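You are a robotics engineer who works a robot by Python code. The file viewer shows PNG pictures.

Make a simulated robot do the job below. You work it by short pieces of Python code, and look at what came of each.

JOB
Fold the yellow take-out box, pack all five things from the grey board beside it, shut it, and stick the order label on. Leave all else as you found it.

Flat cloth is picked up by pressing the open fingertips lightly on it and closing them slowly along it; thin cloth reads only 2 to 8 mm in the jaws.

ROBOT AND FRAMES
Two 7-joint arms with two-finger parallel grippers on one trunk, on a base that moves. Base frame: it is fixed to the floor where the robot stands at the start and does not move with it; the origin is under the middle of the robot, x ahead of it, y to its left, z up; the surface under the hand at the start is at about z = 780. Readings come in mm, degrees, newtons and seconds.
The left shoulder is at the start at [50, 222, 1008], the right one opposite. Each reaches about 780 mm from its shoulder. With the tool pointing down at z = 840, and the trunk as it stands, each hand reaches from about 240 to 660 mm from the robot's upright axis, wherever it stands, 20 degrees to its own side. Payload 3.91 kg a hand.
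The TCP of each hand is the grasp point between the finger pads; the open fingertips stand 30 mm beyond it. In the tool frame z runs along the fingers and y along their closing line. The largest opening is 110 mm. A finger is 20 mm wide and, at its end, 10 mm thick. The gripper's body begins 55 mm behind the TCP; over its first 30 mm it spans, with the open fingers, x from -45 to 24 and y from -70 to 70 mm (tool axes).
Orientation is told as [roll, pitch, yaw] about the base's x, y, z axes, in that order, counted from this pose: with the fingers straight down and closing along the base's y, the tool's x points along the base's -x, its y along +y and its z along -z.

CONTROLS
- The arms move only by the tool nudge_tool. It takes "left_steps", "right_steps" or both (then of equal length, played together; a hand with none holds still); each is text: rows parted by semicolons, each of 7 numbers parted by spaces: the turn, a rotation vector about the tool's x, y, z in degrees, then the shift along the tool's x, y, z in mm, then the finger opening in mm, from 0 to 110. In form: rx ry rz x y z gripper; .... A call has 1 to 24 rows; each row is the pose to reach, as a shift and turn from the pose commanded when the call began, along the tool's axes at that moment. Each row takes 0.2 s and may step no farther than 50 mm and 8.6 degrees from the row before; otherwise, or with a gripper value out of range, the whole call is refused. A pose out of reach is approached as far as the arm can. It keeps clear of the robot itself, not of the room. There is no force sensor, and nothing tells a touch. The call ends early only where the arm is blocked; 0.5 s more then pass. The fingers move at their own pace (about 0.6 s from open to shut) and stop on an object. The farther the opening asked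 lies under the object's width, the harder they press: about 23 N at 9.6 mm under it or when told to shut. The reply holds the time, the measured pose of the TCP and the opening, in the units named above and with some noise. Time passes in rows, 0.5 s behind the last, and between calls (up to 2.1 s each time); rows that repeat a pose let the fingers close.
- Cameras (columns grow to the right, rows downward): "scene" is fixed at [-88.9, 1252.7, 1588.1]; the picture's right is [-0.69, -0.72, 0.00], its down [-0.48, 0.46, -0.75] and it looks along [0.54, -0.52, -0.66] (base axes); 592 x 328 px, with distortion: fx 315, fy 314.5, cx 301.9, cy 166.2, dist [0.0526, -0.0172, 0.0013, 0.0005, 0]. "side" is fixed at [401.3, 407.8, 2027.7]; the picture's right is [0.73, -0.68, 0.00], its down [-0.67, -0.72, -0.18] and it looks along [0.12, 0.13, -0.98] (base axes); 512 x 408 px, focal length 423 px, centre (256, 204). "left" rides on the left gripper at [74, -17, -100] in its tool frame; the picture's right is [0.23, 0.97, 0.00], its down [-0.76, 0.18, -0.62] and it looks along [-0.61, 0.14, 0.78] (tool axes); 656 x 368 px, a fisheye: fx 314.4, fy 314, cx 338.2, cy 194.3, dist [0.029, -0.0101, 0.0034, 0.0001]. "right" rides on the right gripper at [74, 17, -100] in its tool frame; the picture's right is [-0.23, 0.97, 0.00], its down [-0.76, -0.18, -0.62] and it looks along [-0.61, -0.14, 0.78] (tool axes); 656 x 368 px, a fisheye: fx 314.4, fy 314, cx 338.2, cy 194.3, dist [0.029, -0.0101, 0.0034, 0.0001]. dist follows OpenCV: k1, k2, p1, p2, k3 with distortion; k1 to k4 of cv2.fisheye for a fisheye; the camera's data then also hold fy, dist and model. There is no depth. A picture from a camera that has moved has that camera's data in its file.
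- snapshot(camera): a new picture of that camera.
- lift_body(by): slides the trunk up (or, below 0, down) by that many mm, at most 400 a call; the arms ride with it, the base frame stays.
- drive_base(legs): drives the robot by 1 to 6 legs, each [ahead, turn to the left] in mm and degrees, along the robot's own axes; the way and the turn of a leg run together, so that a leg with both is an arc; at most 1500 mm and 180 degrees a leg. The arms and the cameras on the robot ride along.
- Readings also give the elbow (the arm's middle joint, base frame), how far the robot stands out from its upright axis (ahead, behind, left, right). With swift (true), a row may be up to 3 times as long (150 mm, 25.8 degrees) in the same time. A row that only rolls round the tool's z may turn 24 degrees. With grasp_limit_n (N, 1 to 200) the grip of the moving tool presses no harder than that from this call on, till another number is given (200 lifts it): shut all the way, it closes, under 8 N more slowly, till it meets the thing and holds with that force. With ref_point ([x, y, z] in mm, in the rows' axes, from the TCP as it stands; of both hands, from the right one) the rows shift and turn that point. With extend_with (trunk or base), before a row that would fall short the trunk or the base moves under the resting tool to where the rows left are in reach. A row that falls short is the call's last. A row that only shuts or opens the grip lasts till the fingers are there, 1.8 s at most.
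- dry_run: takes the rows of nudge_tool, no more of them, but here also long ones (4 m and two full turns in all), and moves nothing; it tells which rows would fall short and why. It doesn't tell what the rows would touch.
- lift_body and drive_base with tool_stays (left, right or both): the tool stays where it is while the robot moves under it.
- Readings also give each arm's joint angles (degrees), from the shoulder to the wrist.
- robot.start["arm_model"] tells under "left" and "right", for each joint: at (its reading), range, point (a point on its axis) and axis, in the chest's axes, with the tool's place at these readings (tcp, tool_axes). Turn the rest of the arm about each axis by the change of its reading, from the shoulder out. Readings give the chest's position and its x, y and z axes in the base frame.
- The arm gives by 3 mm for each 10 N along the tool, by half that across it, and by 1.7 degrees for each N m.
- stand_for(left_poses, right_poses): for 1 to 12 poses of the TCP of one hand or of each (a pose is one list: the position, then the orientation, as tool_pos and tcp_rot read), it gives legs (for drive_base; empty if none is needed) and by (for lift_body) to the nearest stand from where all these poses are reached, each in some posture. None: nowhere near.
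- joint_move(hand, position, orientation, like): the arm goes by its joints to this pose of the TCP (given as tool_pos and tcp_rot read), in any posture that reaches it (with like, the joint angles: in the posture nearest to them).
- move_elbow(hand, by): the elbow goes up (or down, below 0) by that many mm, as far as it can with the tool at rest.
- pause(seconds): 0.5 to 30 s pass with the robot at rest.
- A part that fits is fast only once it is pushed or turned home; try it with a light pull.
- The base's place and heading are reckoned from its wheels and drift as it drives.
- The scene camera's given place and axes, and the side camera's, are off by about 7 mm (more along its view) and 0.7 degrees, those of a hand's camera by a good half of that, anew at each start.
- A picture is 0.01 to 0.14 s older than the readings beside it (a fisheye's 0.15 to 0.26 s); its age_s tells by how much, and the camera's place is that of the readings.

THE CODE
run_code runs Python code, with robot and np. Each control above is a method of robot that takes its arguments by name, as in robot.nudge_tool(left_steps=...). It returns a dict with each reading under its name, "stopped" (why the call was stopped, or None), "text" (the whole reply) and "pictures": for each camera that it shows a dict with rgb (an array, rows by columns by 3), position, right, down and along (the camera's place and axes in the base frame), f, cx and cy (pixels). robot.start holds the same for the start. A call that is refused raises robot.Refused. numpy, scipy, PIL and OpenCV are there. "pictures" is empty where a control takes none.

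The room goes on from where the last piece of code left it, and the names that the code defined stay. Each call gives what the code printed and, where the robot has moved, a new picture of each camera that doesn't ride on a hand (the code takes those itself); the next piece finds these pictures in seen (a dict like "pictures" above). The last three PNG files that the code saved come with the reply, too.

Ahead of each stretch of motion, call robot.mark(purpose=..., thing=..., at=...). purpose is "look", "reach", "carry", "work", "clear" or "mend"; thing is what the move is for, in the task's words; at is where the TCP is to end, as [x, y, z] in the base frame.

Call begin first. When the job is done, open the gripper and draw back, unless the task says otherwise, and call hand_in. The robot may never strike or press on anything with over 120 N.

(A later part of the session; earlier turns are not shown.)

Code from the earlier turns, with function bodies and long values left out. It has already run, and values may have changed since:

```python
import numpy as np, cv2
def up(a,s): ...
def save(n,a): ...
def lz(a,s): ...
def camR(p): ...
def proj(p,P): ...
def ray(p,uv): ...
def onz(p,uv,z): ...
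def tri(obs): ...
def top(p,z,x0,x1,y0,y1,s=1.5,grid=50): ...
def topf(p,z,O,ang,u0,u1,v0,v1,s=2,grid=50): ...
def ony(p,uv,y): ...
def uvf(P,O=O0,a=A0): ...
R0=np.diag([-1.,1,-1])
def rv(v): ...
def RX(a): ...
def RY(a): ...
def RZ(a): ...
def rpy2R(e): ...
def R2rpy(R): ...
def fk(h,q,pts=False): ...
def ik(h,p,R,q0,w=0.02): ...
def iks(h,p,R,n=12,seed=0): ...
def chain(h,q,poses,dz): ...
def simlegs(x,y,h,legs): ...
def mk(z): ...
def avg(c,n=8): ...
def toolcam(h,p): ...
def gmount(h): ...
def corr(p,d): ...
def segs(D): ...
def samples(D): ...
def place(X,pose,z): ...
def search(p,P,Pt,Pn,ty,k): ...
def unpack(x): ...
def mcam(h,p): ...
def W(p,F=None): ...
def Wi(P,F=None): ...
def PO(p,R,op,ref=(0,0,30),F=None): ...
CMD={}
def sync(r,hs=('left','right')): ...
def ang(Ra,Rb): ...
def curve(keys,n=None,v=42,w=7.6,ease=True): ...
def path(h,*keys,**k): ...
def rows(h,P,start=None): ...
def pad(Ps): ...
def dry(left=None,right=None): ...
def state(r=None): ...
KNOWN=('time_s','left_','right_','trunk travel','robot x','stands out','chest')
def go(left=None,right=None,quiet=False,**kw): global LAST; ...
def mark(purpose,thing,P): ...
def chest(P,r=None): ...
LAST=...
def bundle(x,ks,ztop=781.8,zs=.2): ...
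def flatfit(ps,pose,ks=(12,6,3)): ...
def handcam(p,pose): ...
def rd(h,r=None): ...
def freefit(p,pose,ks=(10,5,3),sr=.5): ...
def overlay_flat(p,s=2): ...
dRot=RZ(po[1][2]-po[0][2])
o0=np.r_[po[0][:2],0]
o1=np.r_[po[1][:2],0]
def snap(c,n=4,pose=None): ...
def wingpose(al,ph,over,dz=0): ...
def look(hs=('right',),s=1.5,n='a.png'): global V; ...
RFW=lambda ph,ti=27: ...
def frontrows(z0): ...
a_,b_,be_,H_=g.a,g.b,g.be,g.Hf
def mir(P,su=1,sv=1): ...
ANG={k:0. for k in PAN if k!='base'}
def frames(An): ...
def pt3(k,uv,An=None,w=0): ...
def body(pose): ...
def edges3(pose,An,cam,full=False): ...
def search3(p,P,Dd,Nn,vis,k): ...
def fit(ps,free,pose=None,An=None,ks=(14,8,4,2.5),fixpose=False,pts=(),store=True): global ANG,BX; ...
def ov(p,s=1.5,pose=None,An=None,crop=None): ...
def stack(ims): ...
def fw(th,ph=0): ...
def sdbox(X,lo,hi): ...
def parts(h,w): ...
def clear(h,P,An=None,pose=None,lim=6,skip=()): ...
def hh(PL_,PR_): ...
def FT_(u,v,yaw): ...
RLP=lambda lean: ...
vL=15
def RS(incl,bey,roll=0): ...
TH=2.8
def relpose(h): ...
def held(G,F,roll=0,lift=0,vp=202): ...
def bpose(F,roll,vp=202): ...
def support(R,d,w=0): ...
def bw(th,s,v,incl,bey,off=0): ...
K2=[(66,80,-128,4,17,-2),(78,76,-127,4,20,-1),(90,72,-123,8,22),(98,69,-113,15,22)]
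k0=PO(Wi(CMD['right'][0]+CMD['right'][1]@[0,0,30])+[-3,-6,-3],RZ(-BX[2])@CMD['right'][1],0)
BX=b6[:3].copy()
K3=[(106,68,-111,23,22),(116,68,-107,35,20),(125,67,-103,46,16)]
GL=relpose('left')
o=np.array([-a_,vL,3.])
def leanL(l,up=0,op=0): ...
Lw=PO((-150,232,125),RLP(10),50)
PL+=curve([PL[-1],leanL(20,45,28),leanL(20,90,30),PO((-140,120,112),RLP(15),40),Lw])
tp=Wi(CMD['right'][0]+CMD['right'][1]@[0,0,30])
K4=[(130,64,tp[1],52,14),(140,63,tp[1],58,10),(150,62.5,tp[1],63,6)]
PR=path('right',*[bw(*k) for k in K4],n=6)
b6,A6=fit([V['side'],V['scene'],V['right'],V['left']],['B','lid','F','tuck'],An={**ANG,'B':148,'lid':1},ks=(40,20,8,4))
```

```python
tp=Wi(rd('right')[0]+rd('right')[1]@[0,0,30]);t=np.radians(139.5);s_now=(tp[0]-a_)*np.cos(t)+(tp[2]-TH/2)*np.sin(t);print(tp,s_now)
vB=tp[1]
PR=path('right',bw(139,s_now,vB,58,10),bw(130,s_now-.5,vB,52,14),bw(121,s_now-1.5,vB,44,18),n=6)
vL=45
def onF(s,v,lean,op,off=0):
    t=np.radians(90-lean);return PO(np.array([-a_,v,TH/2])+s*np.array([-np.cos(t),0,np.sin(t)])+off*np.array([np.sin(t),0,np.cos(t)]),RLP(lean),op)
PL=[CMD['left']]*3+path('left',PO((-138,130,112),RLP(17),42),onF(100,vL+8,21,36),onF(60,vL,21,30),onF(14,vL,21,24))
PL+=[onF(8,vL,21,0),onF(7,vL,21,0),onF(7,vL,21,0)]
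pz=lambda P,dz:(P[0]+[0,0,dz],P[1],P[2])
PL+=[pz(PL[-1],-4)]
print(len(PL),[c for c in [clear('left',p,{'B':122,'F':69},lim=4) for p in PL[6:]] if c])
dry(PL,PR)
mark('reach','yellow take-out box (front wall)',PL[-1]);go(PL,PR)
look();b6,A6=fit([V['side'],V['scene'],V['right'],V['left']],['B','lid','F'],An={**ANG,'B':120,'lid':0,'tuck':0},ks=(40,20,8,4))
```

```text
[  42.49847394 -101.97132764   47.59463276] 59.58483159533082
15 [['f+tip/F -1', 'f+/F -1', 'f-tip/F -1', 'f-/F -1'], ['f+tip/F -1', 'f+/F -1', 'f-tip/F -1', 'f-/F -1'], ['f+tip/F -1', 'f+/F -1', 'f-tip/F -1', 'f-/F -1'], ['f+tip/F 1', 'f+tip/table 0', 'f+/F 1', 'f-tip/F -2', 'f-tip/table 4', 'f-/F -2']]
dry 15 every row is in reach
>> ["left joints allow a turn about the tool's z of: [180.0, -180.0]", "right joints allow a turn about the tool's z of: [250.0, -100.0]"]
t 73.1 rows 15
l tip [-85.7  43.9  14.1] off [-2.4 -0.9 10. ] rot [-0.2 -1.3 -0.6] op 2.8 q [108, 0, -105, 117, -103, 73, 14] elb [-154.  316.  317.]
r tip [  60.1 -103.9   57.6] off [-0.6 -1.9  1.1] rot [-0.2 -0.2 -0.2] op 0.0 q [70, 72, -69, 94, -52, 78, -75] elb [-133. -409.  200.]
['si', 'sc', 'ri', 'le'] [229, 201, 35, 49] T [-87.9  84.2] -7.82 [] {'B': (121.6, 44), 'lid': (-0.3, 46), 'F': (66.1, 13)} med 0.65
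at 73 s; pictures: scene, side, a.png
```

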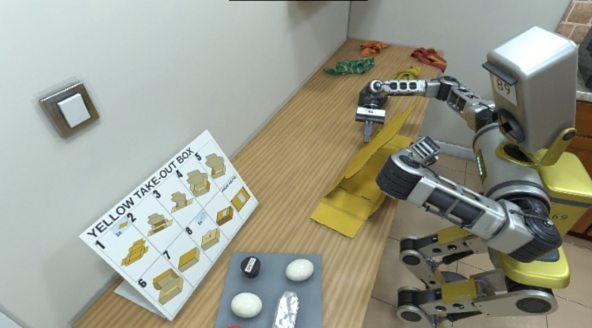

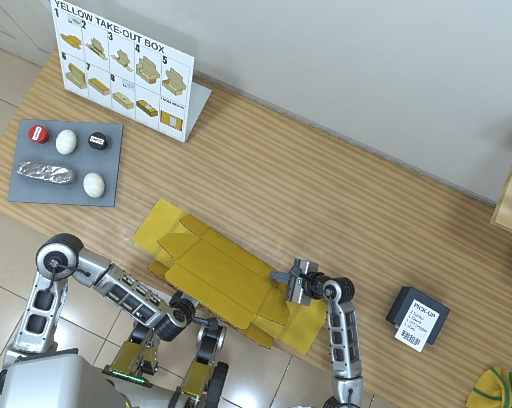

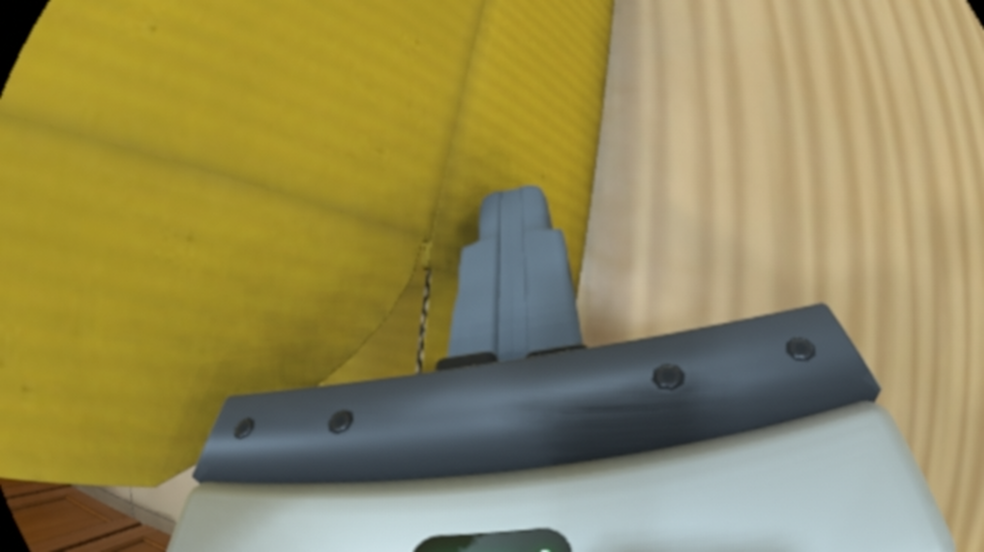

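```python
CL0=CMD['left'];GL=relpose('left');GL=(GL[0]+[-1.5,0,9.5],GL[1],0)   # unloaded grip pose in the box frame
def earp(k,al,r,s,incl,bey,th,off=0,F=None,hand='right'):
    An={**ANG,k:al,k[1]:th};R_,t=frames(An)[k];su=1 if k[1]=='B' else -1;sg=1 if k[2]=='L' else -1
    R=RS(incl,bey) if hand=='right' else LS(incl,bey);nrm=R_[:,2]
    return PO(R_@np.array([su*(a_+s),sg*(be_+r),0])+t-nrm*(TH/2+support(R,nrm)+off),R,0,F=F)
MY=np.diag([1.,-1,1])
def LS(incl,bey): return MY@RS(incl,bey)@MY
BT=FT_(-68,85,-1)
PR=path('right',bw(105,60,-108,26,20),bw(88,58,-114,20,22),bw(72,56,-118,22,24),bw(60,54,-124,24,24,2),v=20)
n1=len(PR);PL=path('left',held(GL,BX,0,-4.5),n=2);PL+=[PL[-1]]*(n1-2)
PL+=[held(GL,BX,0,0)];PR+=[bw(58,50,-140,25,23,4)]
for f in (.12,.38,.66,.9,1):
    F=BX+f*(BT-BX);PL.append(held(GL,F,0,.5));PR.append(earp('eBR',-4,20+35*f,48-6*f,26,22,60,4,F=F))
PL+=[held(GL,BT,0,-5)];PR+=[PR[-1]]
print(len(PR),clear('right',PR[-1],{'B':66},BT,lim=10));dry(PL,PR)
mark('reach','yellow take-out box (right back ear)',PR[-1]);go(PL,PR)
look();b6,A6=fit([V['side'],V['scene'],V['right'],V['left']],['B','lid','F','eBR','wR'],pose=BT,An={**ANG,'B':66,'lid':0,'tuck':0},ks=(40,20,8,4))
save('a.png',stack([ov(V['right'],1.2),ov(V['scene'],3,crop=(230,30,450,250))]))
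```

```text
14 []
dry 14 right hand would fall short: row 12, 13, 14 (row 12: joint 6 at its end (1 is at the shoulder); short by 4.0 mm and 1.0 degrees; no clear posture reaches the last pose from here; it does with the base 100.0 mm ahead and 0.0 to the left; it does with the tool turned by [9.0, -10.0, -27.0] degrees about the base axes; with extend_with the robot looks for a place from which the rows are in reach)
>> ['right hand out of reach, approached as far as the arm can: row 12 (row 12: joint 6 at its end (1 is at the shoulder); short by 4.0 mm and 1.0 degrees)', "left joints allow a turn about the tool's z of: [190.0, -160.0]", "right joints allow a turn about the tool's z of: [290.0, -50.0]"]
t 76.0 rows 14
l tip [-75.1  37.2  15.2] off [-3.3  0.8  6.7] rot [-0.  -0.4 -0.8] op 2.7 q [108, -2, -104, 112, -100, 75, 17] elb [-160.  301.  313.]
r tip [ 152.4 -156.3   28.5] off [-9.7  2.6  1.8] rot [ 0.2 -0.1 -1.2] op 0.0 q [78, 40, -88, 16, -32, 115, -117] elb [ -36. -278.  179.]
['si', 'sc', 'ri', 'le'] [387, 330, 91, 86] T [-69.9  88. ] -0.87 [] {'B': (60.3, 68), 'lid': (1.1, 61), 'F': (68.1, 74), 'eBR': (1.3, 47), 'wR': (1.8, 67)} med 0.62
at 76 s; pictures: scene, side, a.png
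```

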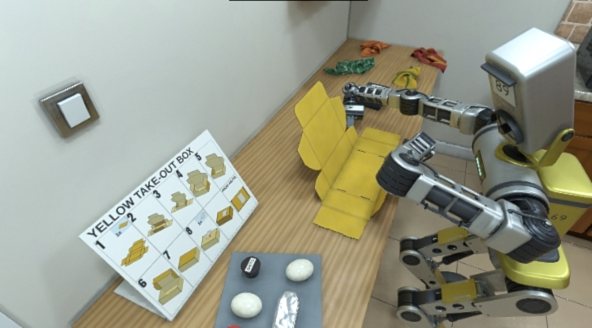

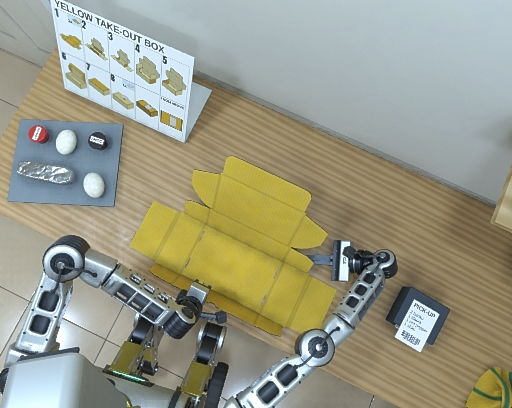

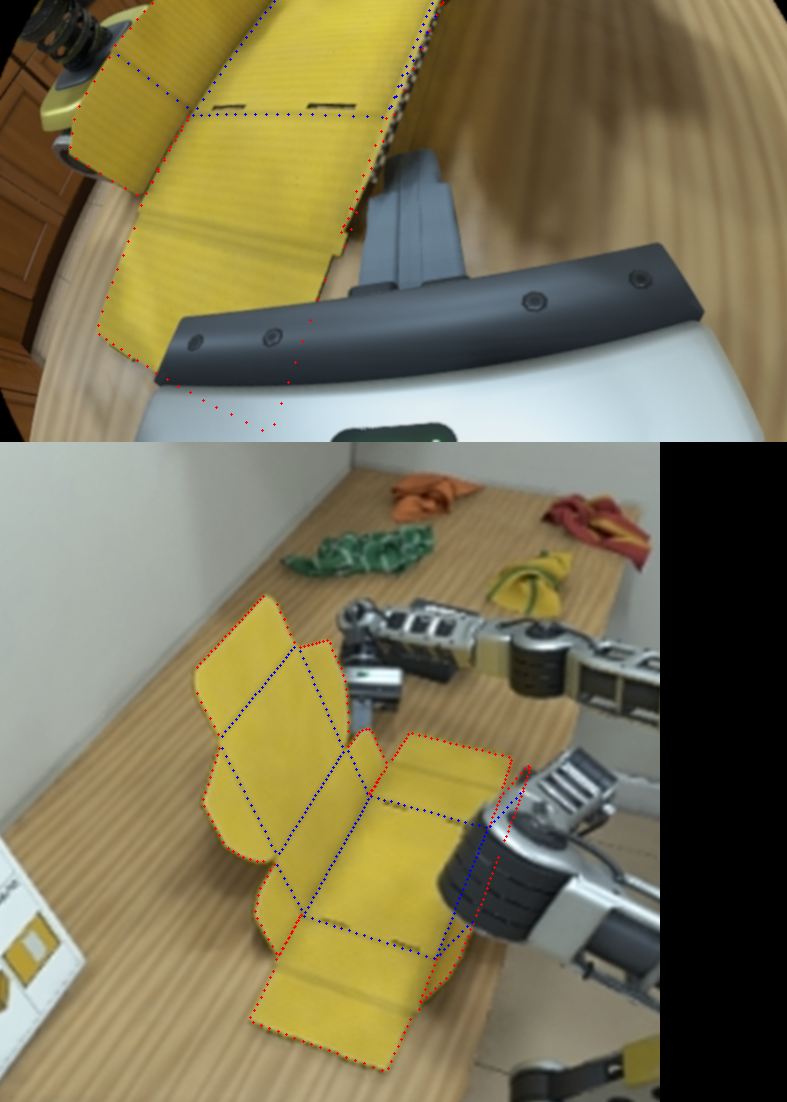

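```python
CMD['left']=PL[11];sync(LAST,['right']);state()
def dry(left=None,right=None,say=True):
    Ps=pad({h:P for h,P in (('left',left),('right',right)) if P})
    n=len(list(Ps.values())[0]);idx=np.unique(np.linspace(0,n-1,min(n,24)).round().astype(int))
    t=robot.dry_run(**{h+'_steps':rows(h,[P[i] for i in idx]) for h,P in Ps.items()})['text']
    if say or 'every row' not in t: print('dry',n,t[:420])
    return 'every row' in t
def go(left=None,right=None,quiet=False,force=False,**kw):
    global LAST
    if not force and not dry(left,right,False): raise RuntimeError('not in reach; nothing moved')
    Ps=pad({h:P for h,P in (('left',left),('right',right)) if P});n=len(list(Ps.values())[0]);m=int(np.ceil(n/24));cuts=np.linspace(0,n,m+1).round().astype(int)
    for h,P in Ps.items():
        for a,b in zip([CMD[h]]+P,P): assert kw.get('swift') or (np.linalg.norm(a[0]-b[0])<49.9 and (ang(a[1],b[1])<8.58 or a[1][:,2]@b[1][:,2]>.99999)),('step',h,np.linalg.norm(a[0]-b[0]),ang(a[1],b[1]))
    for a,b in zip(cuts,cuts[1:]):
        r=robot.nudge_tool(**{h+'_steps':rows(h,P[a:b]) for h,P in Ps.items()},**kw);LAST=r
        ex=[l for l in r['text'].split('\n') if not l.startswith(KNOWN) and 'joints allow' not in l]
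        if ex: print('>>',ex)
        for h,P in Ps.items(): CMD[h]=P[b-1]
        if r['stopped'] or 'out of reach' in r['text']:
            print('STOPPED',r['stopped']);sync(r,Ps.keys());state();raise RuntimeError('stopped')
    if not quiet: print('t',r['time_s'],'rows',n);state()
    return True
GL=relpose('left');GL=(GL[0]+[0,0,.5],GL[1],0)
thB,thF=62,68
KE=[(2,50,44,26,14),(22,54,42,31,10),(45,54,42,36,2),(70,52,42,41,-8),(95,52,42,45,-17),(118,51,42,48,-25),(140,50,42,50,-30)]
EB=[earp('eBR',*k,thB) for k in KE]
for k,p in zip(KE,EB): print(k[0],Wi(p[0]+p[1]@[0,0,30]).round(),clear('right',p,{'B':thB,'eBR':k[0]},lim=8))
KF=[(-10,55,44,36,-22),(15,55,44,38,-18),(40,54,44,41,-14),(65,54,44,44,-8),(90,54,44,47,-2),(113,54,44,49,4),(134,54,44,50,10)]
EF=[earp('eFR',*k,thF) for k in KF]
for k,p in zip(KF,EF): print(k[0],Wi(p[0]+p[1]@[0,0,30]).round(),clear('right',p,{'B':thB,'eBR':70,'eFR':k[0]},lim=8),hh(CMD['left'],p))
```

```text
l tip [-87.9  42.   15.2] off [-1.7  0.1  1.2] rot [-0.1 -0.4 -0.1] op 2.7 q [108, -2, -104, 112, -100, 75, 17] elb [-141.  314.  313.]
r tip [ 114.4 -177.6   28.5] off [0. 0. 0.] rot [0. 0. 0.] op 0.0 q [78, 40, -88, 16, -32, 115, -117] elb [ -87. -275.  179.]
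2 [ 113. -175.   34.] ['f-tip/eBR 0', 'f-/eBR -2']
22 [  95. -180.   42.] ['f+tip/eBR 8', 'f-tip/eBR 1', 'f-/eBR 5']
45 [  76. -173.   52.] ['f+tip/eBR 6', 'f-tip/eBR 0']
70 [  62. -154.   59.] ['f+tip/eBR 5', 'f-tip/eBR 1']
95 [  55. -130.   63.] ['f+tip/eBR 3', 'f-tip/eBR 1']
118 [  58. -107.   61.] ['f+tip/eBR 1', 'f-tip/eBR 1']
140 [ 67. -92.  57.] ['f+tip/eBR 1', 'f-tip/eBR 4']
-10 [-119. -177.   34.] ['f+tip/eFR -1', 'f+/eFR -4', 'f-tip/eFR 7', 'f-/eFR 7'] (135, 'cam/f-tip')
15 [ -98. -182.   42.] ['f+tip/eFR 1', 'f+/eFR 3'] (137, 'cam/f-tip')
40 [ -75. -175.   51.] ['f+tip/eFR 1', 'f-tip/eFR 6'] (132, 'cam/f-tip')
65 [ -57. -158.   59.] ['f+tip/eFR 2', 'f-tip/eFR 3'] (119, 'cam/f-tip')
90 [ -48. -134.   62.] ['f+tip/eFR 1', 'f-tip/eFR 1'] (103, 'cam/f-')
113 [ -48. -113.   62.] ['f+tip/eFR 3', 'f-tip/eFR 2'] (87, 'cam/cam')
134 [-55. -95.  60.] ['f+tip/eFR 5', 'f-tip/eFR 2'] (69, 'cam/cam')
at 76 s; pictures: none, as the robot has not moved
```

```python
PR=path('right',*EB,v=22,w=6)
PR+=curve([PR[-1],earp('eBR',100,54,42,46,-20,thB,2),earp('eBR',65,58,42,42,-16,thB,4),PO((35,-205,60),RS(39,-16),0),PO((-40,-228,52),RS(37,-19),0)],v=36)
PL=[held(GL,BX,0,-4)]
print(len(PR));mark('work','yellow take-out box (right back ear)',EB[-1]);go(PL,PR)
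look();b6,A6=fit([V['side'],V['scene'],V['right'],V['left']],['B','F','eBR'],An={**ANG,'B':61,'eBR':62},ks=(40,20,8,4))
save('a.png',stack([ov(V['right'],1.2),ov(V['scene'],3,crop=(230,80,450,250))]))
```

```text
19
t 80.2 rows 19
l tip [-87.8  41.8  15. ] off [-1.7 -0.1  4.5] rot [-0.1 -0.8 -0.1] op 2.7 q [108, -3, -104, 112, -100, 75, 18] elb [-138.  314.  316.]
r tip [ -40.7 -228.    50.8] off [-0.8  0.1 -1.1] rot [-0.4 -0.2 -0.2] op 0.0 q [77, 110, -90, 113, -37, 56, -80] elb [-375. -439.  248.]
['si', 'sc', 'ri', 'le'] [377, 320, 76, 86] T [-70.1  87.9] -0.74 [] {'B': (61.2, 68), 'F': (67.9, 75), 'eBR': (69.8, 31)} med 0.64
at 80 s; pictures: scene, side, a.png
```

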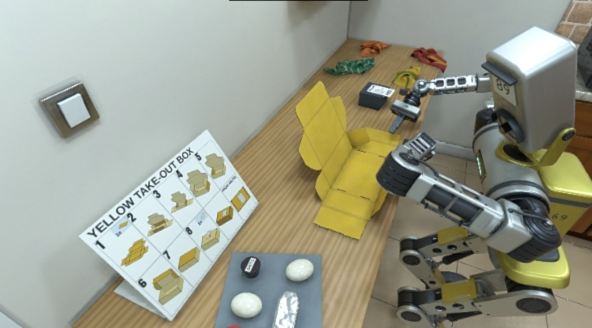

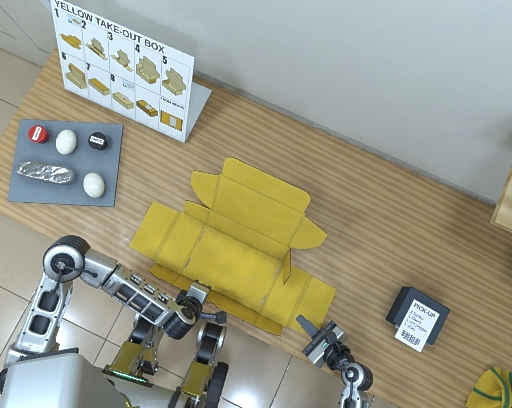

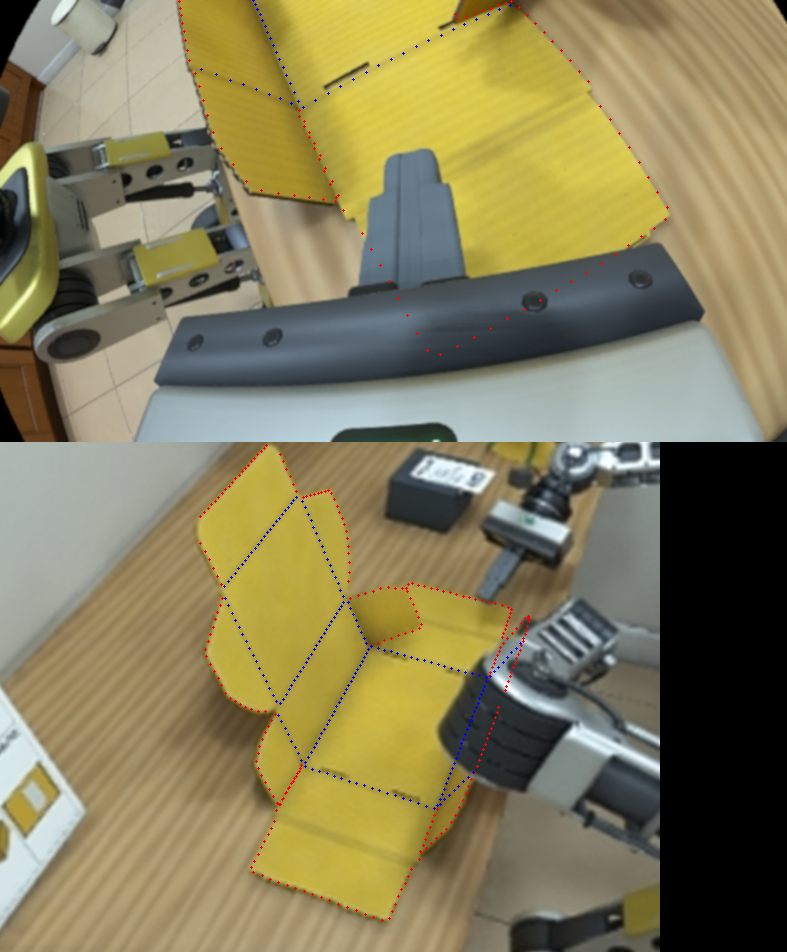

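```python
EF=[earp('eFR',*k,thF) for k in KF]
P1=path('right',PO((-112,-222,42),RS(36,-21),0),PO((-127,-196,36),RS(36,-22),0),*EF[1:],v=26,w=6)
print([c for c in [clear('right',p,{'eFR':0},lim=3) for p in P1[:5]] if c])
Rpe=PO((-35,-322,15),RS(26,-10),0)
P2=curve([P1[-1],earp('eFR',98,56,44,47,0,thF,2),earp('eFR',64,60,44,43,-4,thF,4),PO((-45,-235,62),RS(35,-8),0),PO((-36,-312,42),RS(28,-10),0),Rpe],v=40)
PR=P1+P2;print(len(P1),len(P2))
PL=[CMD['left']]*(len(PR)-2)+[held(GL,BX,1,0),held(GL,BX,3.2,1),held(GL,BX,4.6,1)]
mark('work','yellow take-out box (right front ear)',EF[-1]);go(PL,PR)
look();b6,A6=fit([V['side'],V['scene'],V['right'],V['left']],['B','F','eBR','eFR','SR'],pose=bpose(BX,4.6),An={**ANG,'eFR':68},ks=(40,20,8,4),store=False)
save('a.png',stack([ov(V['right'],1.2,b6,A6),ov(V['scene'],3,b6,A6,crop=(230,80,450,250))]))
```

```text
[]
12 9
t 85.6 rows 22
l tip [-86.3  43.1  29.2] off [ 0.1 -0.7  1. ] rot [ 0.3 -0.   0. ] op 2.7 q [108, 2, -102, 115, -100, 73, 17] elb [-143.  335.  315.]
r tip [ -34.8 -321.4   15.4] off [0.1 0.7 0.5] rot [-0.3  0.2 -0.2] op 0.0 q [67, 99, -94, 78, -16, 81, -114] elb [-322. -437.  235.]
['si', 'sc', 'ri', 'le'] [354, 309, 28, 80] T [-69.4  88.9] -0.57 [15.8 -4.   1.2] {'B': (61.3, 68), 'F': (67.9, 53), 'eBR': (85.4, 17), 'eFR': (85.6, 8), 'SR': (-0.0, 42)} med 0.63
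at 86 s; pictures: scene, side, a.png
```

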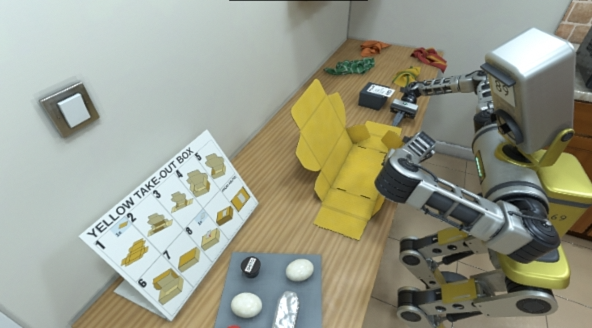

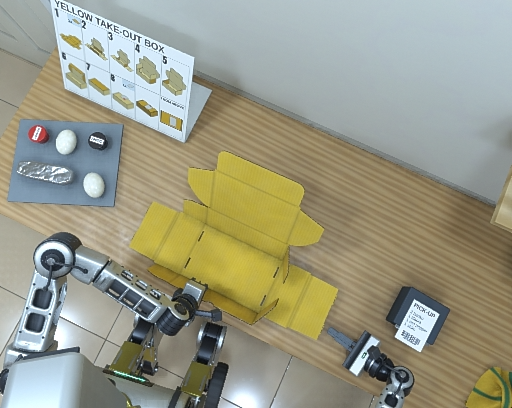

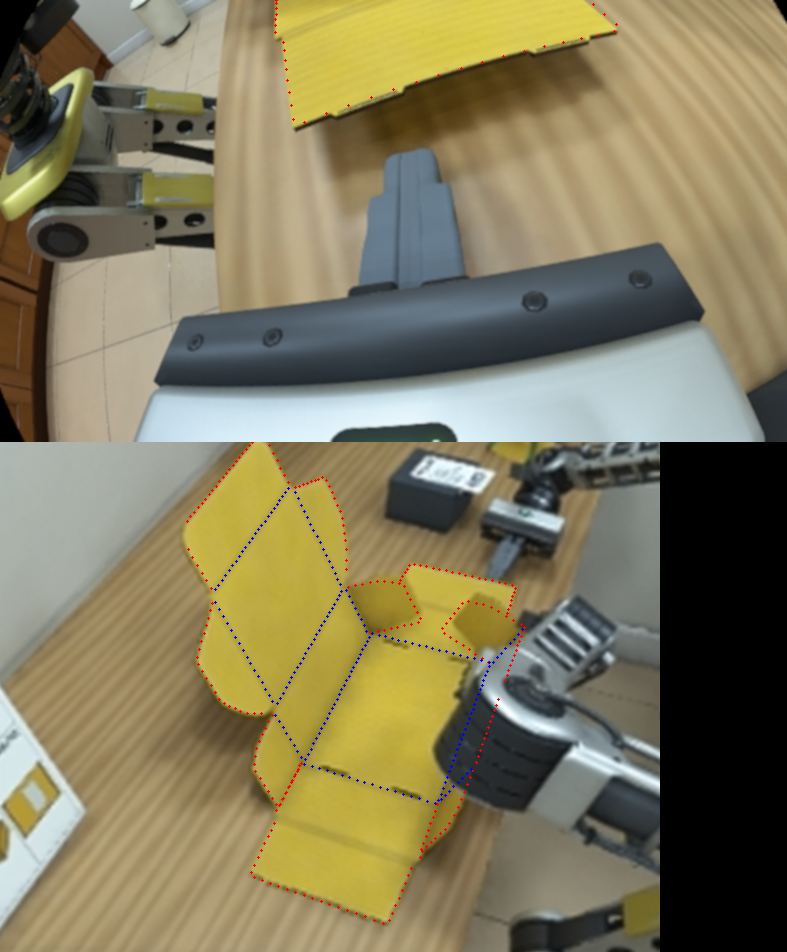

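```python
b6,A6=fit([V['side'],V['scene'],V['right'],V['left']],['eBR','eFR'],pose=b6,An={**A6,'eFR':66,'eBR':69},ks=(7,4),store=False)
ANG.update(eBR=A6['eBR'],eFR=A6['eFR'])
def sw(sd,ga,s,u,incl,bey,off=0,F=None):
    sg=1 if sd=='L' else -1;t=np.radians(ga);es=np.array([0,sg*np.cos(t),np.sin(t)]);eo=np.array([0,sg*np.sin(t),-np.cos(t)]);R=LS(incl,bey) if sd=='L' else RS(incl,bey)
    return PO(np.array([u,sg*b_,TH/2])+s*es+(TH/2+support(R,-eo)+off)*eo,R,0,F=F)
KS=[(17,125,-30,21,-10),(29,114,-26,13,-9),(44,98,-20,7,-7),(60,76,-12,6,-5),(78,66,-6,9,-3),(98,64,-4,15,-2)]
for k in KS:
    p=sw('R',*k);print(k,Wi(p[0]+p[1]@[0,0,30]).round(),clear('right',p,{'SR':k[0]},lim=8,skip=('eBR','eFR')))
PR=path('right',PO((-32,-280,15),RS(26,-10),0),*[sw('R',*k) for k in KS],v=24,w=6)
PL=[CMD['left']]*2+[held(GL,BX,3,0),held(GL,BX,1,-2),held(GL,BX,0,-5)]
dry(PL,PR)
```

```text
['si', 'sc', 'ri', 'le'] [363, 313, 28, 80] T [-69.4  89. ] -0.58 [15.8 -4.   1.2] {'eBR': (69.7, 29), 'eFR': (65.6, 13)} med 0.63
(17, 125, -30, 21, -10) [ -30. -251.   27.] ['f+tip/IR -1', 'f+/IR -2', 'f-tip/IR -1', 'f-/IR -3']
(29, 114, -26, 13, -9) [ -26. -233.   46.] ['f+tip/IR 1', 'f-tip/IR 1', 'f-/IR 8']
(44, 98, -20, 7, -7) [ -20. -205.   62.] ['f+tip/IR 2', 'f-tip/IR 2']
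(60, 76, -12, 6, -5) [ -12. -173.   63.] ['f+tip/rR 2', 'f-tip/SR 1']
(78, 66, -6, 9, -3) [  -6. -147.   65.] ['f+tip/SR 2', 'f-tip/SR 1']
(98, 64, -4, 15, -2) [  -4. -122.   65.] ['f+tip/SR 1', 'f-tip/SR 1']
dry 11 every row is in reach
at 86 s; pictures: scene, side
```

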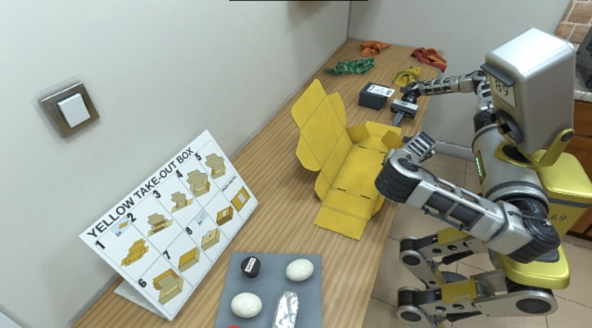

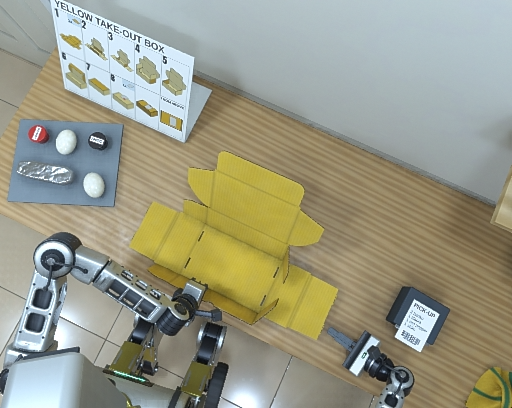

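```python
PR=path('right',PO((-32,-280,15),RS(26,-10),0),*[sw('R',*k) for k in KS[:5]],v=24,w=6)
mark('work','yellow take-out box (raise the right side wall)',PR[-1]);go(PL,PR)
look();b6,A6=fit([V['side'],V['scene'],V['right'],V['left']],['B','F','SR','rR=IR'],pose=bpose(BX,0),An={**ANG,'SR':76,'rR':3,'IR':3,'eBR':84,'eFR':84},ks=(30,14,7,4),store=False)
save('a.png',stack([ov(V['left'],1.2,b6,A6),ov(V['scene'],3,b6,A6,crop=(230,80,450,250))]))
```

```text
t 88.0 rows 10
l tip [-86.4  41.6  16.6] off [-0.2 -0.1  7.1] rot [-0.7 -0.4  0.2] op 2.7 q [108, -2, -104, 112, -100, 75, 17] elb [-138.  316.  314.]
r tip [  -6.9 -147.    64.3] off [-0.9 -0.3 -0.4] rot [-0.2 -0.2  0.1] op 0.0 q [68, 89, -92, 97, -4, 67, -112] elb [-273. -427.  215.]
['si', 'sc', 'ri', 'le'] [355, 335, 23, 83] T [-68.   90.3] 0.53 [ 0.8 -0.1 -0.1] {'B': (54.7, 68), 'F': (68.5, 57), 'SR': (76.4, 36), 'rR=IR': (-0.2, 60)} med 0.61
at 88 s; pictures: scene, side, a.png
```

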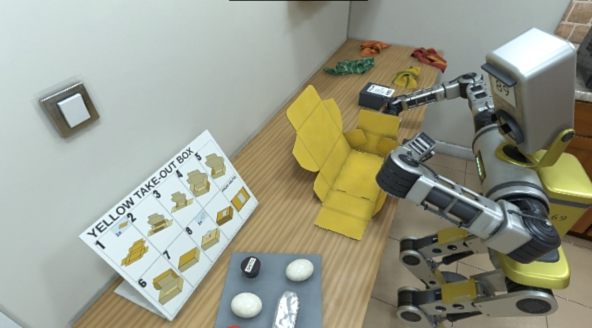

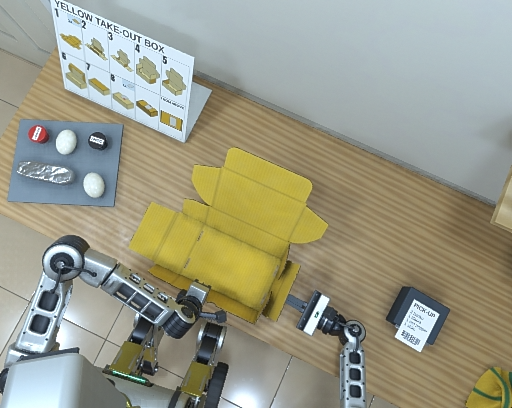

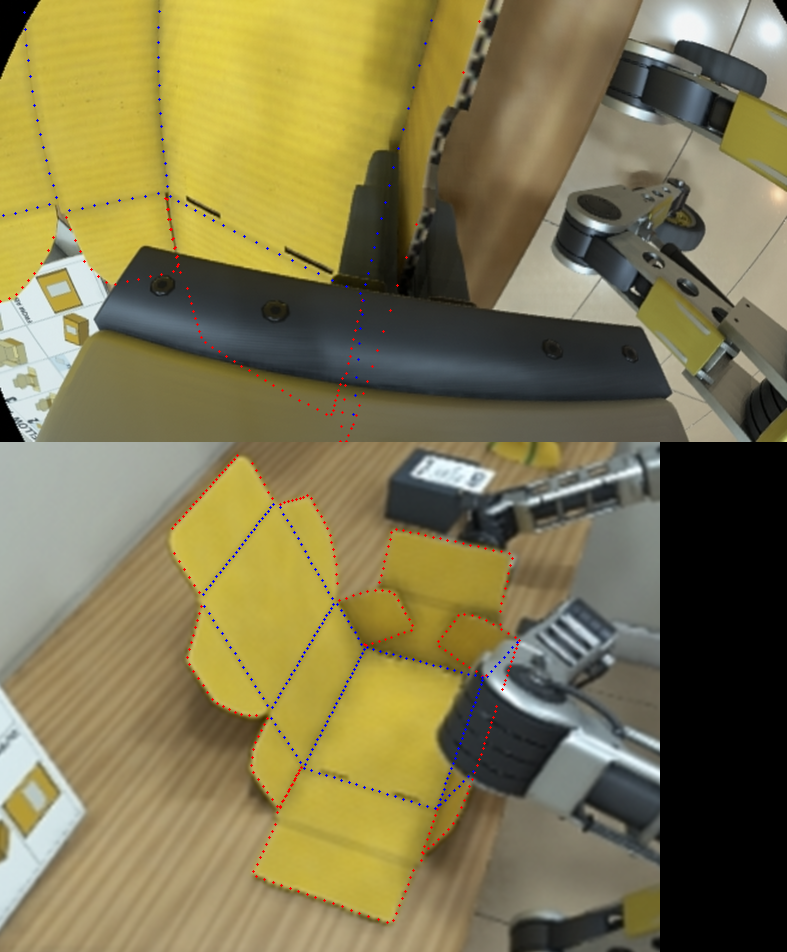

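```python
BX=b6[:3].copy()
GL=relpose('left');GL=(GL[0]+[0,0,7],GL[1],0)
PR=path('right',sw('R',90,65,-5,13,-2),sw('R',101,64,-4,16,-2),v=14);PR+=[PR[-1]]
PR+=curve([PR[-1],sw('R',78,66,-6,11,-4),sw('R',56,70,-14,10,-8),PO((-50,-196,44),RS(12,-14),0),PO((-112,-200,56),RS(20,-22),10)],v=34)
PL=[CMD['left']]*(len(PR)-1)+[held(GL,BX,0,-.5)]
print([c for c in [clear('right',p,{'SR':50,'eBR':70,'eFR':70},lim=5) for p in PR[-4:]] if c])
mark('work','yellow take-out box (crease the right side wall)',PR[-1]);go(PL,PR)
look();b6,A6=fit([V['side'],V['scene'],V['right'],V['left']],['B','F','SR','rR=IR'],An={**ANG,'SR':50,'B':59},ks=(30,14,7,4))
fit([V['right']],[],store=False,ks=(7,4));fit([V['side'],V['scene']],[],store=False,ks=(7,4))
robot.mark(purpose='reach',thing='yellow take-out box (left ears)',at=CMD['left'][0].round(1).tolist())
r=robot.drive_base(legs=[[0,-12]],tool_stays='both');LAST=r;print(r['stopped'],r['robot x, y, heading'],r['time_s']);state()
look();fit([V['right']],[],store=False,ks=(14,7,4));fit([V['left']],[],store=False,ks=(14,7,4));fit([V['side'],V['scene']],[],store=False,ks=(7,4))
```

```text
[]
t 90.9 rows 12
l tip [-87.6  41.1  17. ] off [-0.1 -0.2  1.1] rot [-0.5 -0.2  0.2] op 2.7 q [108, -2, -104, 112, -99, 74, 17] elb [-136.  315.  316.]
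r tip [-111.2 -200.4   56.8] off [ 0.7 -0.4  0.8] rot [-0.   0.2 -0.3] op 9.3 q [66, 121, -98, 122, -8, 52, -113] elb [-433. -415.  278.]
['si', 'sc', 'ri', 'le'] [388, 330, 43, 90] T [-68.2  89.5] 0.3 [] {'B': (54.5, 75), 'F': (68.8, 65), 'SR': (40.2, 46), 'rR=IR': (1.4, 61)} med 0.64
['ri'] [47] T [-66.8  90. ] 0.25 [] {} med 1.03
['si', 'sc'] [390, 332] T [-68.3  89.4] 0.28 [] {} med 0.61
None [-51.9, 396.3, 18.2] 93.7
l tip [-88.1  41.7  15.9] off [-0.5  0.  -0. ] rot [-0.6  0.  -0.1] op 2.7 q [110, 9, -107, 121, -100, 77, 26] elb [-90. 306. 321.]
r tip [-110.1 -200.3   56.7] off [ 0.7 -0.6  0.8] rot [-0.2  0.  -0.4] op 9.3 q [65, 101, -88, 119, -15, 49, -103] elb [-449. -442.  245.]
['ri'] [48] T [-66.7  86.3] -1.06 [] {} med 0.69
['le'] [83] T [-69.3  89.6] 0.09 [] {} med 0.83
['si', 'sc'] [375, 319] T [-70.3  89.6] -0.31 [] {} med 0.68
at 94 s; pictures: scene, side, a.png
```

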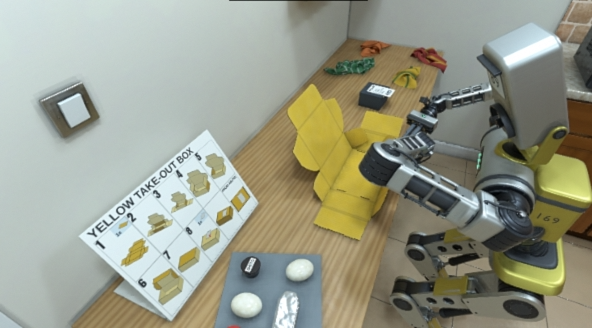

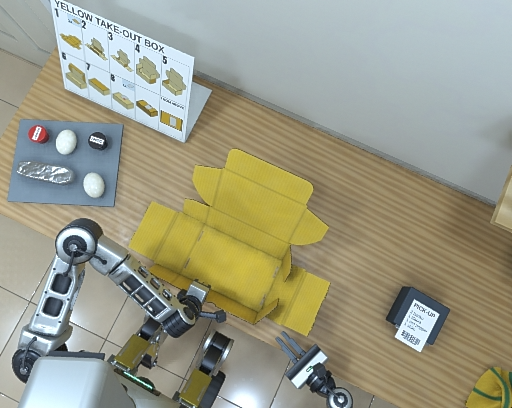

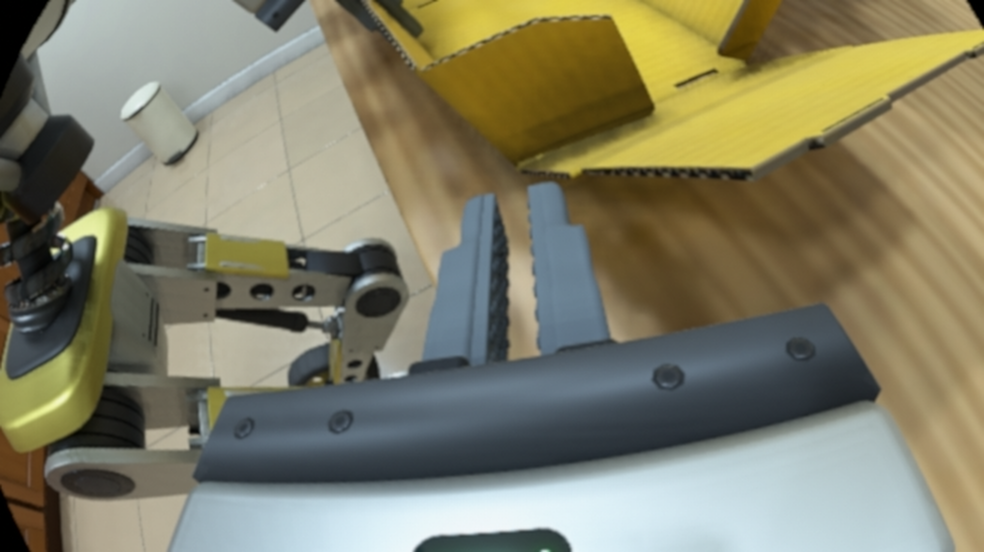

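```python
def realign(fixed,odo):
    global dRot,o0,o1
    R=RZ(odo[2]-fixed[2]);o1=R@(o1-np.r_[fixed[:2],0])+np.r_[odo[:2],0];dRot=R@dRot
realign(FT_(-70.3,89.6,-.31),FT_(-68.6,89.6,.05));BX=FT_(-68.6,89.6,.05)
ANG.update(eBR=71,eFR=68)
def onF(s,v,lean,op,off=0,hand='left'):
    t=np.radians(90-lean);return PO(np.array([-a_,v,TH/2])+s*np.array([-np.cos(t),0,np.sin(t)])+off*np.array([np.sin(t),0,np.cos(t)]),RY(-lean)@RZ(90 if hand=='left' else -90)@R0,op)
thB=56
PL=[onF(16,42,21,26),onF(20,42,21,28)]
PL+=curve([PL[-1],onF(60,44,21,28),onF(100,55,21,28),PO((-70,170,108),LS(58,-8),12),PO((55,228,68),LS(38,2),0),PO((122,226,36),LS(29,8),0),earp('eBL',-6,54,44,27,10,thB,2,hand='left')])
vR=-45
PR=[CMD['right']]*4+path('right',PO((-126,-150,98),RY(-10)@RS(48,-12),26),onF(104,vR-12,21,34,hand='right'),onF(60,vR,21,30,hand='right'),onF(12,vR,21,26,hand='right'))
PR+=[onF(12,vR,21,0,hand='right')]*2;PR+=[pz(PR[-1],-4.5)]
Ps=pad({'l':PL,'r':PR});print(len(PL),len(PR))
for i,(l,r_) in enumerate(zip(Ps['l'],Ps['r'])):
    c=clear('left',l,lim=5),clear('right',r_,lim=5),hh(l,r_)
    if c[0] or c[1] or c[2][0]<40: print(i,c)
dry(PL,PR)
```

```text
20 22
18 ([], ['f-tip/table 4'], (269, 'f+tip/cam'))
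19 (['f+tip/eBL 2', 'f+/eBL -0'], ['f+tip/F -1', 'f+/F -1', 'f-tip/F -1', 'f-/F -1'], (258, 'f+tip/cam'))
20 (['f+tip/eBL 2', 'f+/eBL -0'], ['f+tip/F -1', 'f+/F -1', 'f-tip/F -1', 'f-/F -1'], (258, 'f+tip/cam'))
21 (['f+tip/eBL 2', 'f+/eBL -0'], ['f+tip/F -2', 'f+/F -2', 'f-tip/F 1', 'f-tip/table 5', 'f-/F 1'], (256, 'f+tip/cam'))
dry 22 right hand would fall short: row 12, 13, 14 (row 12: joint 4 at its end (1 is at the shoulder); short by 7.0 mm and 3.0 degrees; the last pose is in reach with the trunk moved by -100.0 mm; with extend_with the robot looks for a place from which the rows are in reach)
at 94 s; pictures: scene, side
```

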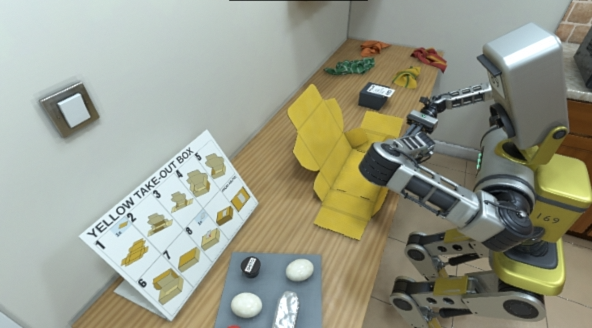

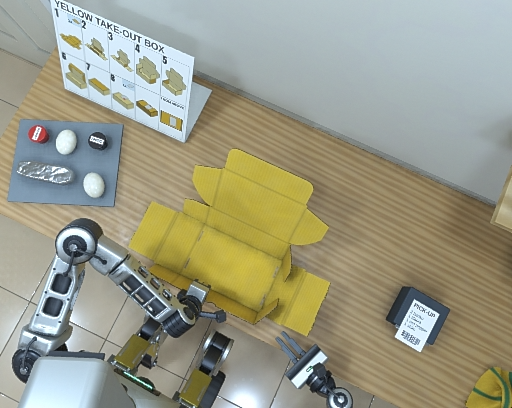

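```python
RRP=lambda lean: RY(-lean)@RZ(-90)@R0
PR=[CMD['right']]*4+path('right',PO((-112,-165,100),RS(45,-10),26),PO((-110,-75,102),RY(-3)@RS(76,0),36),PO((-108,vR,76),RRP(9),36),onF(45,vR,21,30,hand='right'),onF(12,vR,21,26,hand='right'))
PR+=[onF(12,vR,21,0,hand='right')]*2;PR+=[pz(PR[-1],-4.5)]
Ps=pad({'l':PL,'r':PR});print(len(PL),len(PR))
for i,(l,r_) in enumerate(zip(Ps['l'],Ps['r'])):
    c=clear('right',r_,lim=5),hh(l,r_)
    if c[0] or c[1][0]<40: print(i,c)
if dry(PL,PR) and len(PR)<=24:
    mark('reach','yellow take-out box (front wall and left back ear)',PL[-1]);go(PL,PR)
    look();b6,A6=fit([V['side'],V['scene'],V['right'],V['left']],['B','F','SR','eBL'],ks=(20,10,5,3))
    save('a.png',stack([ov(V['left'],1.2),ov(V['right'],1.2)]))
```

```text
20 22
18 (['f-tip/table 4'], (269, 'f+tip/cam'))
19 (['f+tip/F -1', 'f+/F -1', 'f-tip/F -1', 'f-/F -1'], (258, 'f+tip/cam'))
20 (['f+tip/F -1', 'f+/F -1', 'f-tip/F -1', 'f-/F -1'], (258, 'f+tip/cam'))
21 (['f+tip/F -2', 'f+/F -2', 'f-tip/F 1', 'f-tip/table 5', 'f-/F 1'], (256, 'f+tip/cam'))
dry 22 every row is in reach
t 98.4 rows 22
l tip [121.5 177.1  25.8] off [-2.3  0.5 -0.3] rot [-0.6  0.1 -0. ] op 0.2 q [74, 36, -80, 50, -36, 80, -94] elb [-120.  435.  166.]
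r tip [-85.5 -44.9  16.2] off [-0.   0.2  8. ] rot [-0.1 -0.5 -0.4] op 2.8 q [83, 38, -86, 136, -115, 96, 4] elb [-163. -332.  200.]
['si', 'sc', 'ri', 'le'] [391, 331, 53, 78] T [-65.   89.1] 0.25 [] {'B': (55.1, 67), 'F': (68.7, 84), 'SR': (37.4, 57), 'eBL': (1.9, 44)} med 0.64
at 98 s; pictures: scene, side, a.png
```

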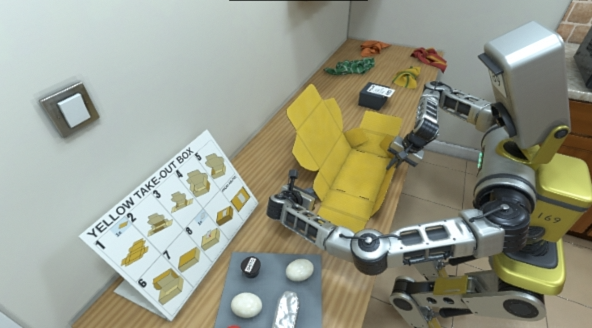

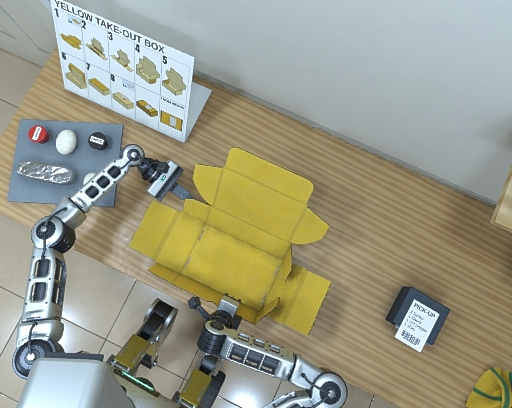

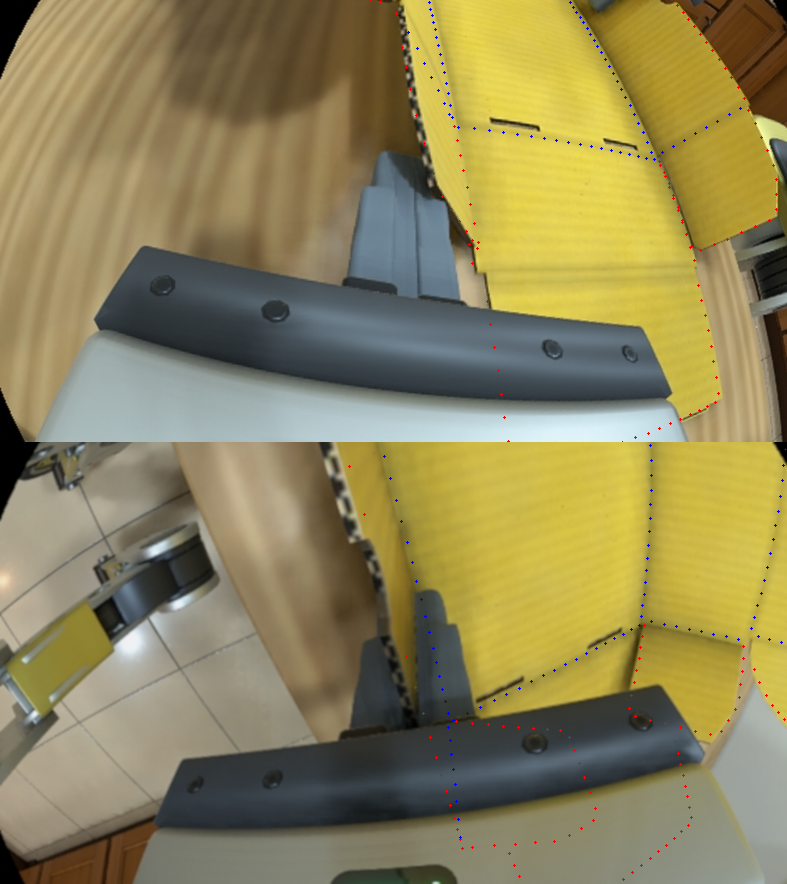

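```python
GR=relpose('right');GR=(GR[0]+[0,0,7.5],GR[1],0)
thB=58;thF=68.7
EB=[earp('eBL',*k,thB,hand='left') for k in KE[1:]]
KFL=[(15,55,44,30,-8),(40,54,44,36,-8),(65,54,44,42,-5),(90,54,44,46,0),(113,54,44,49,5),(137,54,44,50,10)]
EF=[earp('eFL',*k,thF,hand='left') for k in KFL]
P1=path('left',*EB,v=22,w=6)
P1+=curve([P1[-1],earp('eBL',100,54,42,46,-20,thB,2,hand='left'),earp('eBL',65,58,42,41,-14,thB,4,hand='left'),PO((35,205,60),LS(36,-10),0),PO((-40,228,52),LS(31,-8),0)],v=36)
PRr=[held(GR,BX,0,-4.5)]
mark('work','yellow take-out box (left back ear)',EB[-1]);go(P1,PRr)
look();b6,A6=fit([V['side'],V['scene'],V['right'],V['left']],['B','eBL','SR'],An={**ANG,'eBL':68,'B':57},ks=(14,8,4))
EF=[earp('eFL',*k,thF,hand='left') for k in KFL]
P1=path('left',PO((-112,224,42),LS(28,-8),0),PO((-130,198,33),LS(27,-8),0),*EF,v=26,w=6)
print([c for c in [clear('left',p,{'eFL':0},lim=3) for p in P1[:5]] if c],min(hh(p,CMD['right']) for p in P1))
Lpe=PO((-42,322,15),LS(28,-10),0)
P2=curve([P1[-1],earp('eFL',98,56,44,47,0,thF,2,hand='left'),earp('eFL',64,60,44,43,-4,thF,4,hand='left'),PO((-47,235,62),LS(36,-8),0),PO((-43,312,42),LS(30,-10),0),Lpe],v=40)
PL=P1+P2
PRr=[CMD['right']]*(len(PL)-2)+[held(GR,BX,-1,0,-128),held(GR,BX,-3.8,1,-128),held(GR,BX,-5.6,1,-128)]
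print(len(PRr));dry(PL,PRr)
save('a.png',stack([ov(V['left'],1.2),ov(V['right'],1.2)]))
```

```text
t 102.4 rows 18
l tip [-40.4 230.4  50.6] off [-0.5  2.6 -1.7] rot [-0.6 -0.1  0.2] op 0.2 q [76, 82, -89, 117, -41, 44, -72] elb [-296.  582.  216.]
r tip [-88.7 -44.   16.2] off [0.5 0.3 5. ] rot [-0.1 -0.6 -0.6] op 2.8 q [83, 38, -86, 136, -115, 96, 4] elb [-168. -331.  200.]
['si', 'sc', 'ri', 'le'] [375, 308, 58, 58] T [-64.6  88.9] 0.05 [] {'B': (59.7, 60), 'eBL': (66.6, 17), 'SR': (35.0, 58)} med 0.63
[] (72, 'cam/cam')
21
dry 21 every row is in reach
at 102 s; pictures: scene, side, a.png
```

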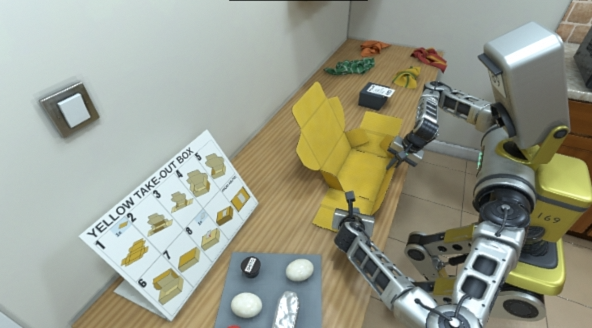

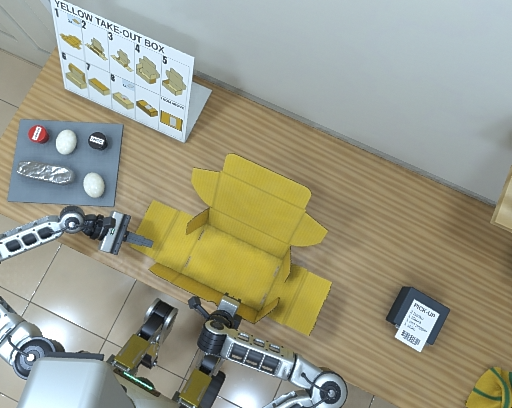

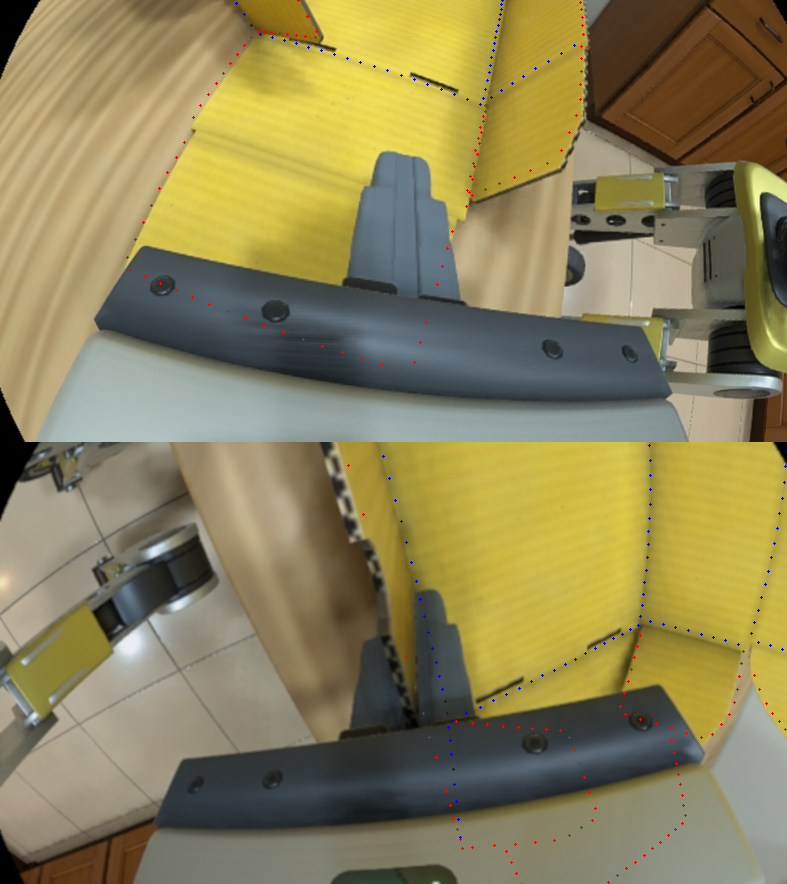

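```python
mark('work','yellow take-out box (left front ear)',EF[-1]);go(PL,PRr)
look();b6,A6=fit([V['side'],V['scene'],V['right'],V['left']],['B','F','eBL','eFL','SL','SR'],pose=np.r_[BX,12.4,5.6,0],An={**ANG,'eFL':68},ks=(14,8,4),store=False)
ANG.update(eFL=A6['eFL'])
save('a.png',stack([ov(V['left'],1.2,b6,A6),ov(V['scene'],3,b6,A6,crop=(230,80,450,280))]))
```

```text
t 107.1 rows 21
l tip [-42.8 323.3  12.4] off [-0.8  1.4 -2.7] rot [-0.2 -0.  -0.1] op 0.2 q [71, 89, -92, 105, -26, 55, -96] elb [-335.  590.  213.]
r tip [-88.5 -46.2  24.8] off [1.  0.2 0.1] rot [-0.5  0.1 -0.4] op 2.8 q [84, 43, -83, 138, -112, 91, 2] elb [-181. -351.  203.]
['si', 'sc', 'ri', 'le'] [371, 312, 53, 27] T [-63.5  87.5] 0.01 [11.7  4.9  0.1] {'B': (59.3, 59), 'F': (69.3, 62), 'eBL': (67.8, 11), 'eFL': (61.1, 14), 'SL': (-0.2, 53), 'SR': (34.8, 53)} med 0.6
at 107 s; pictures: scene, side, a.png
```

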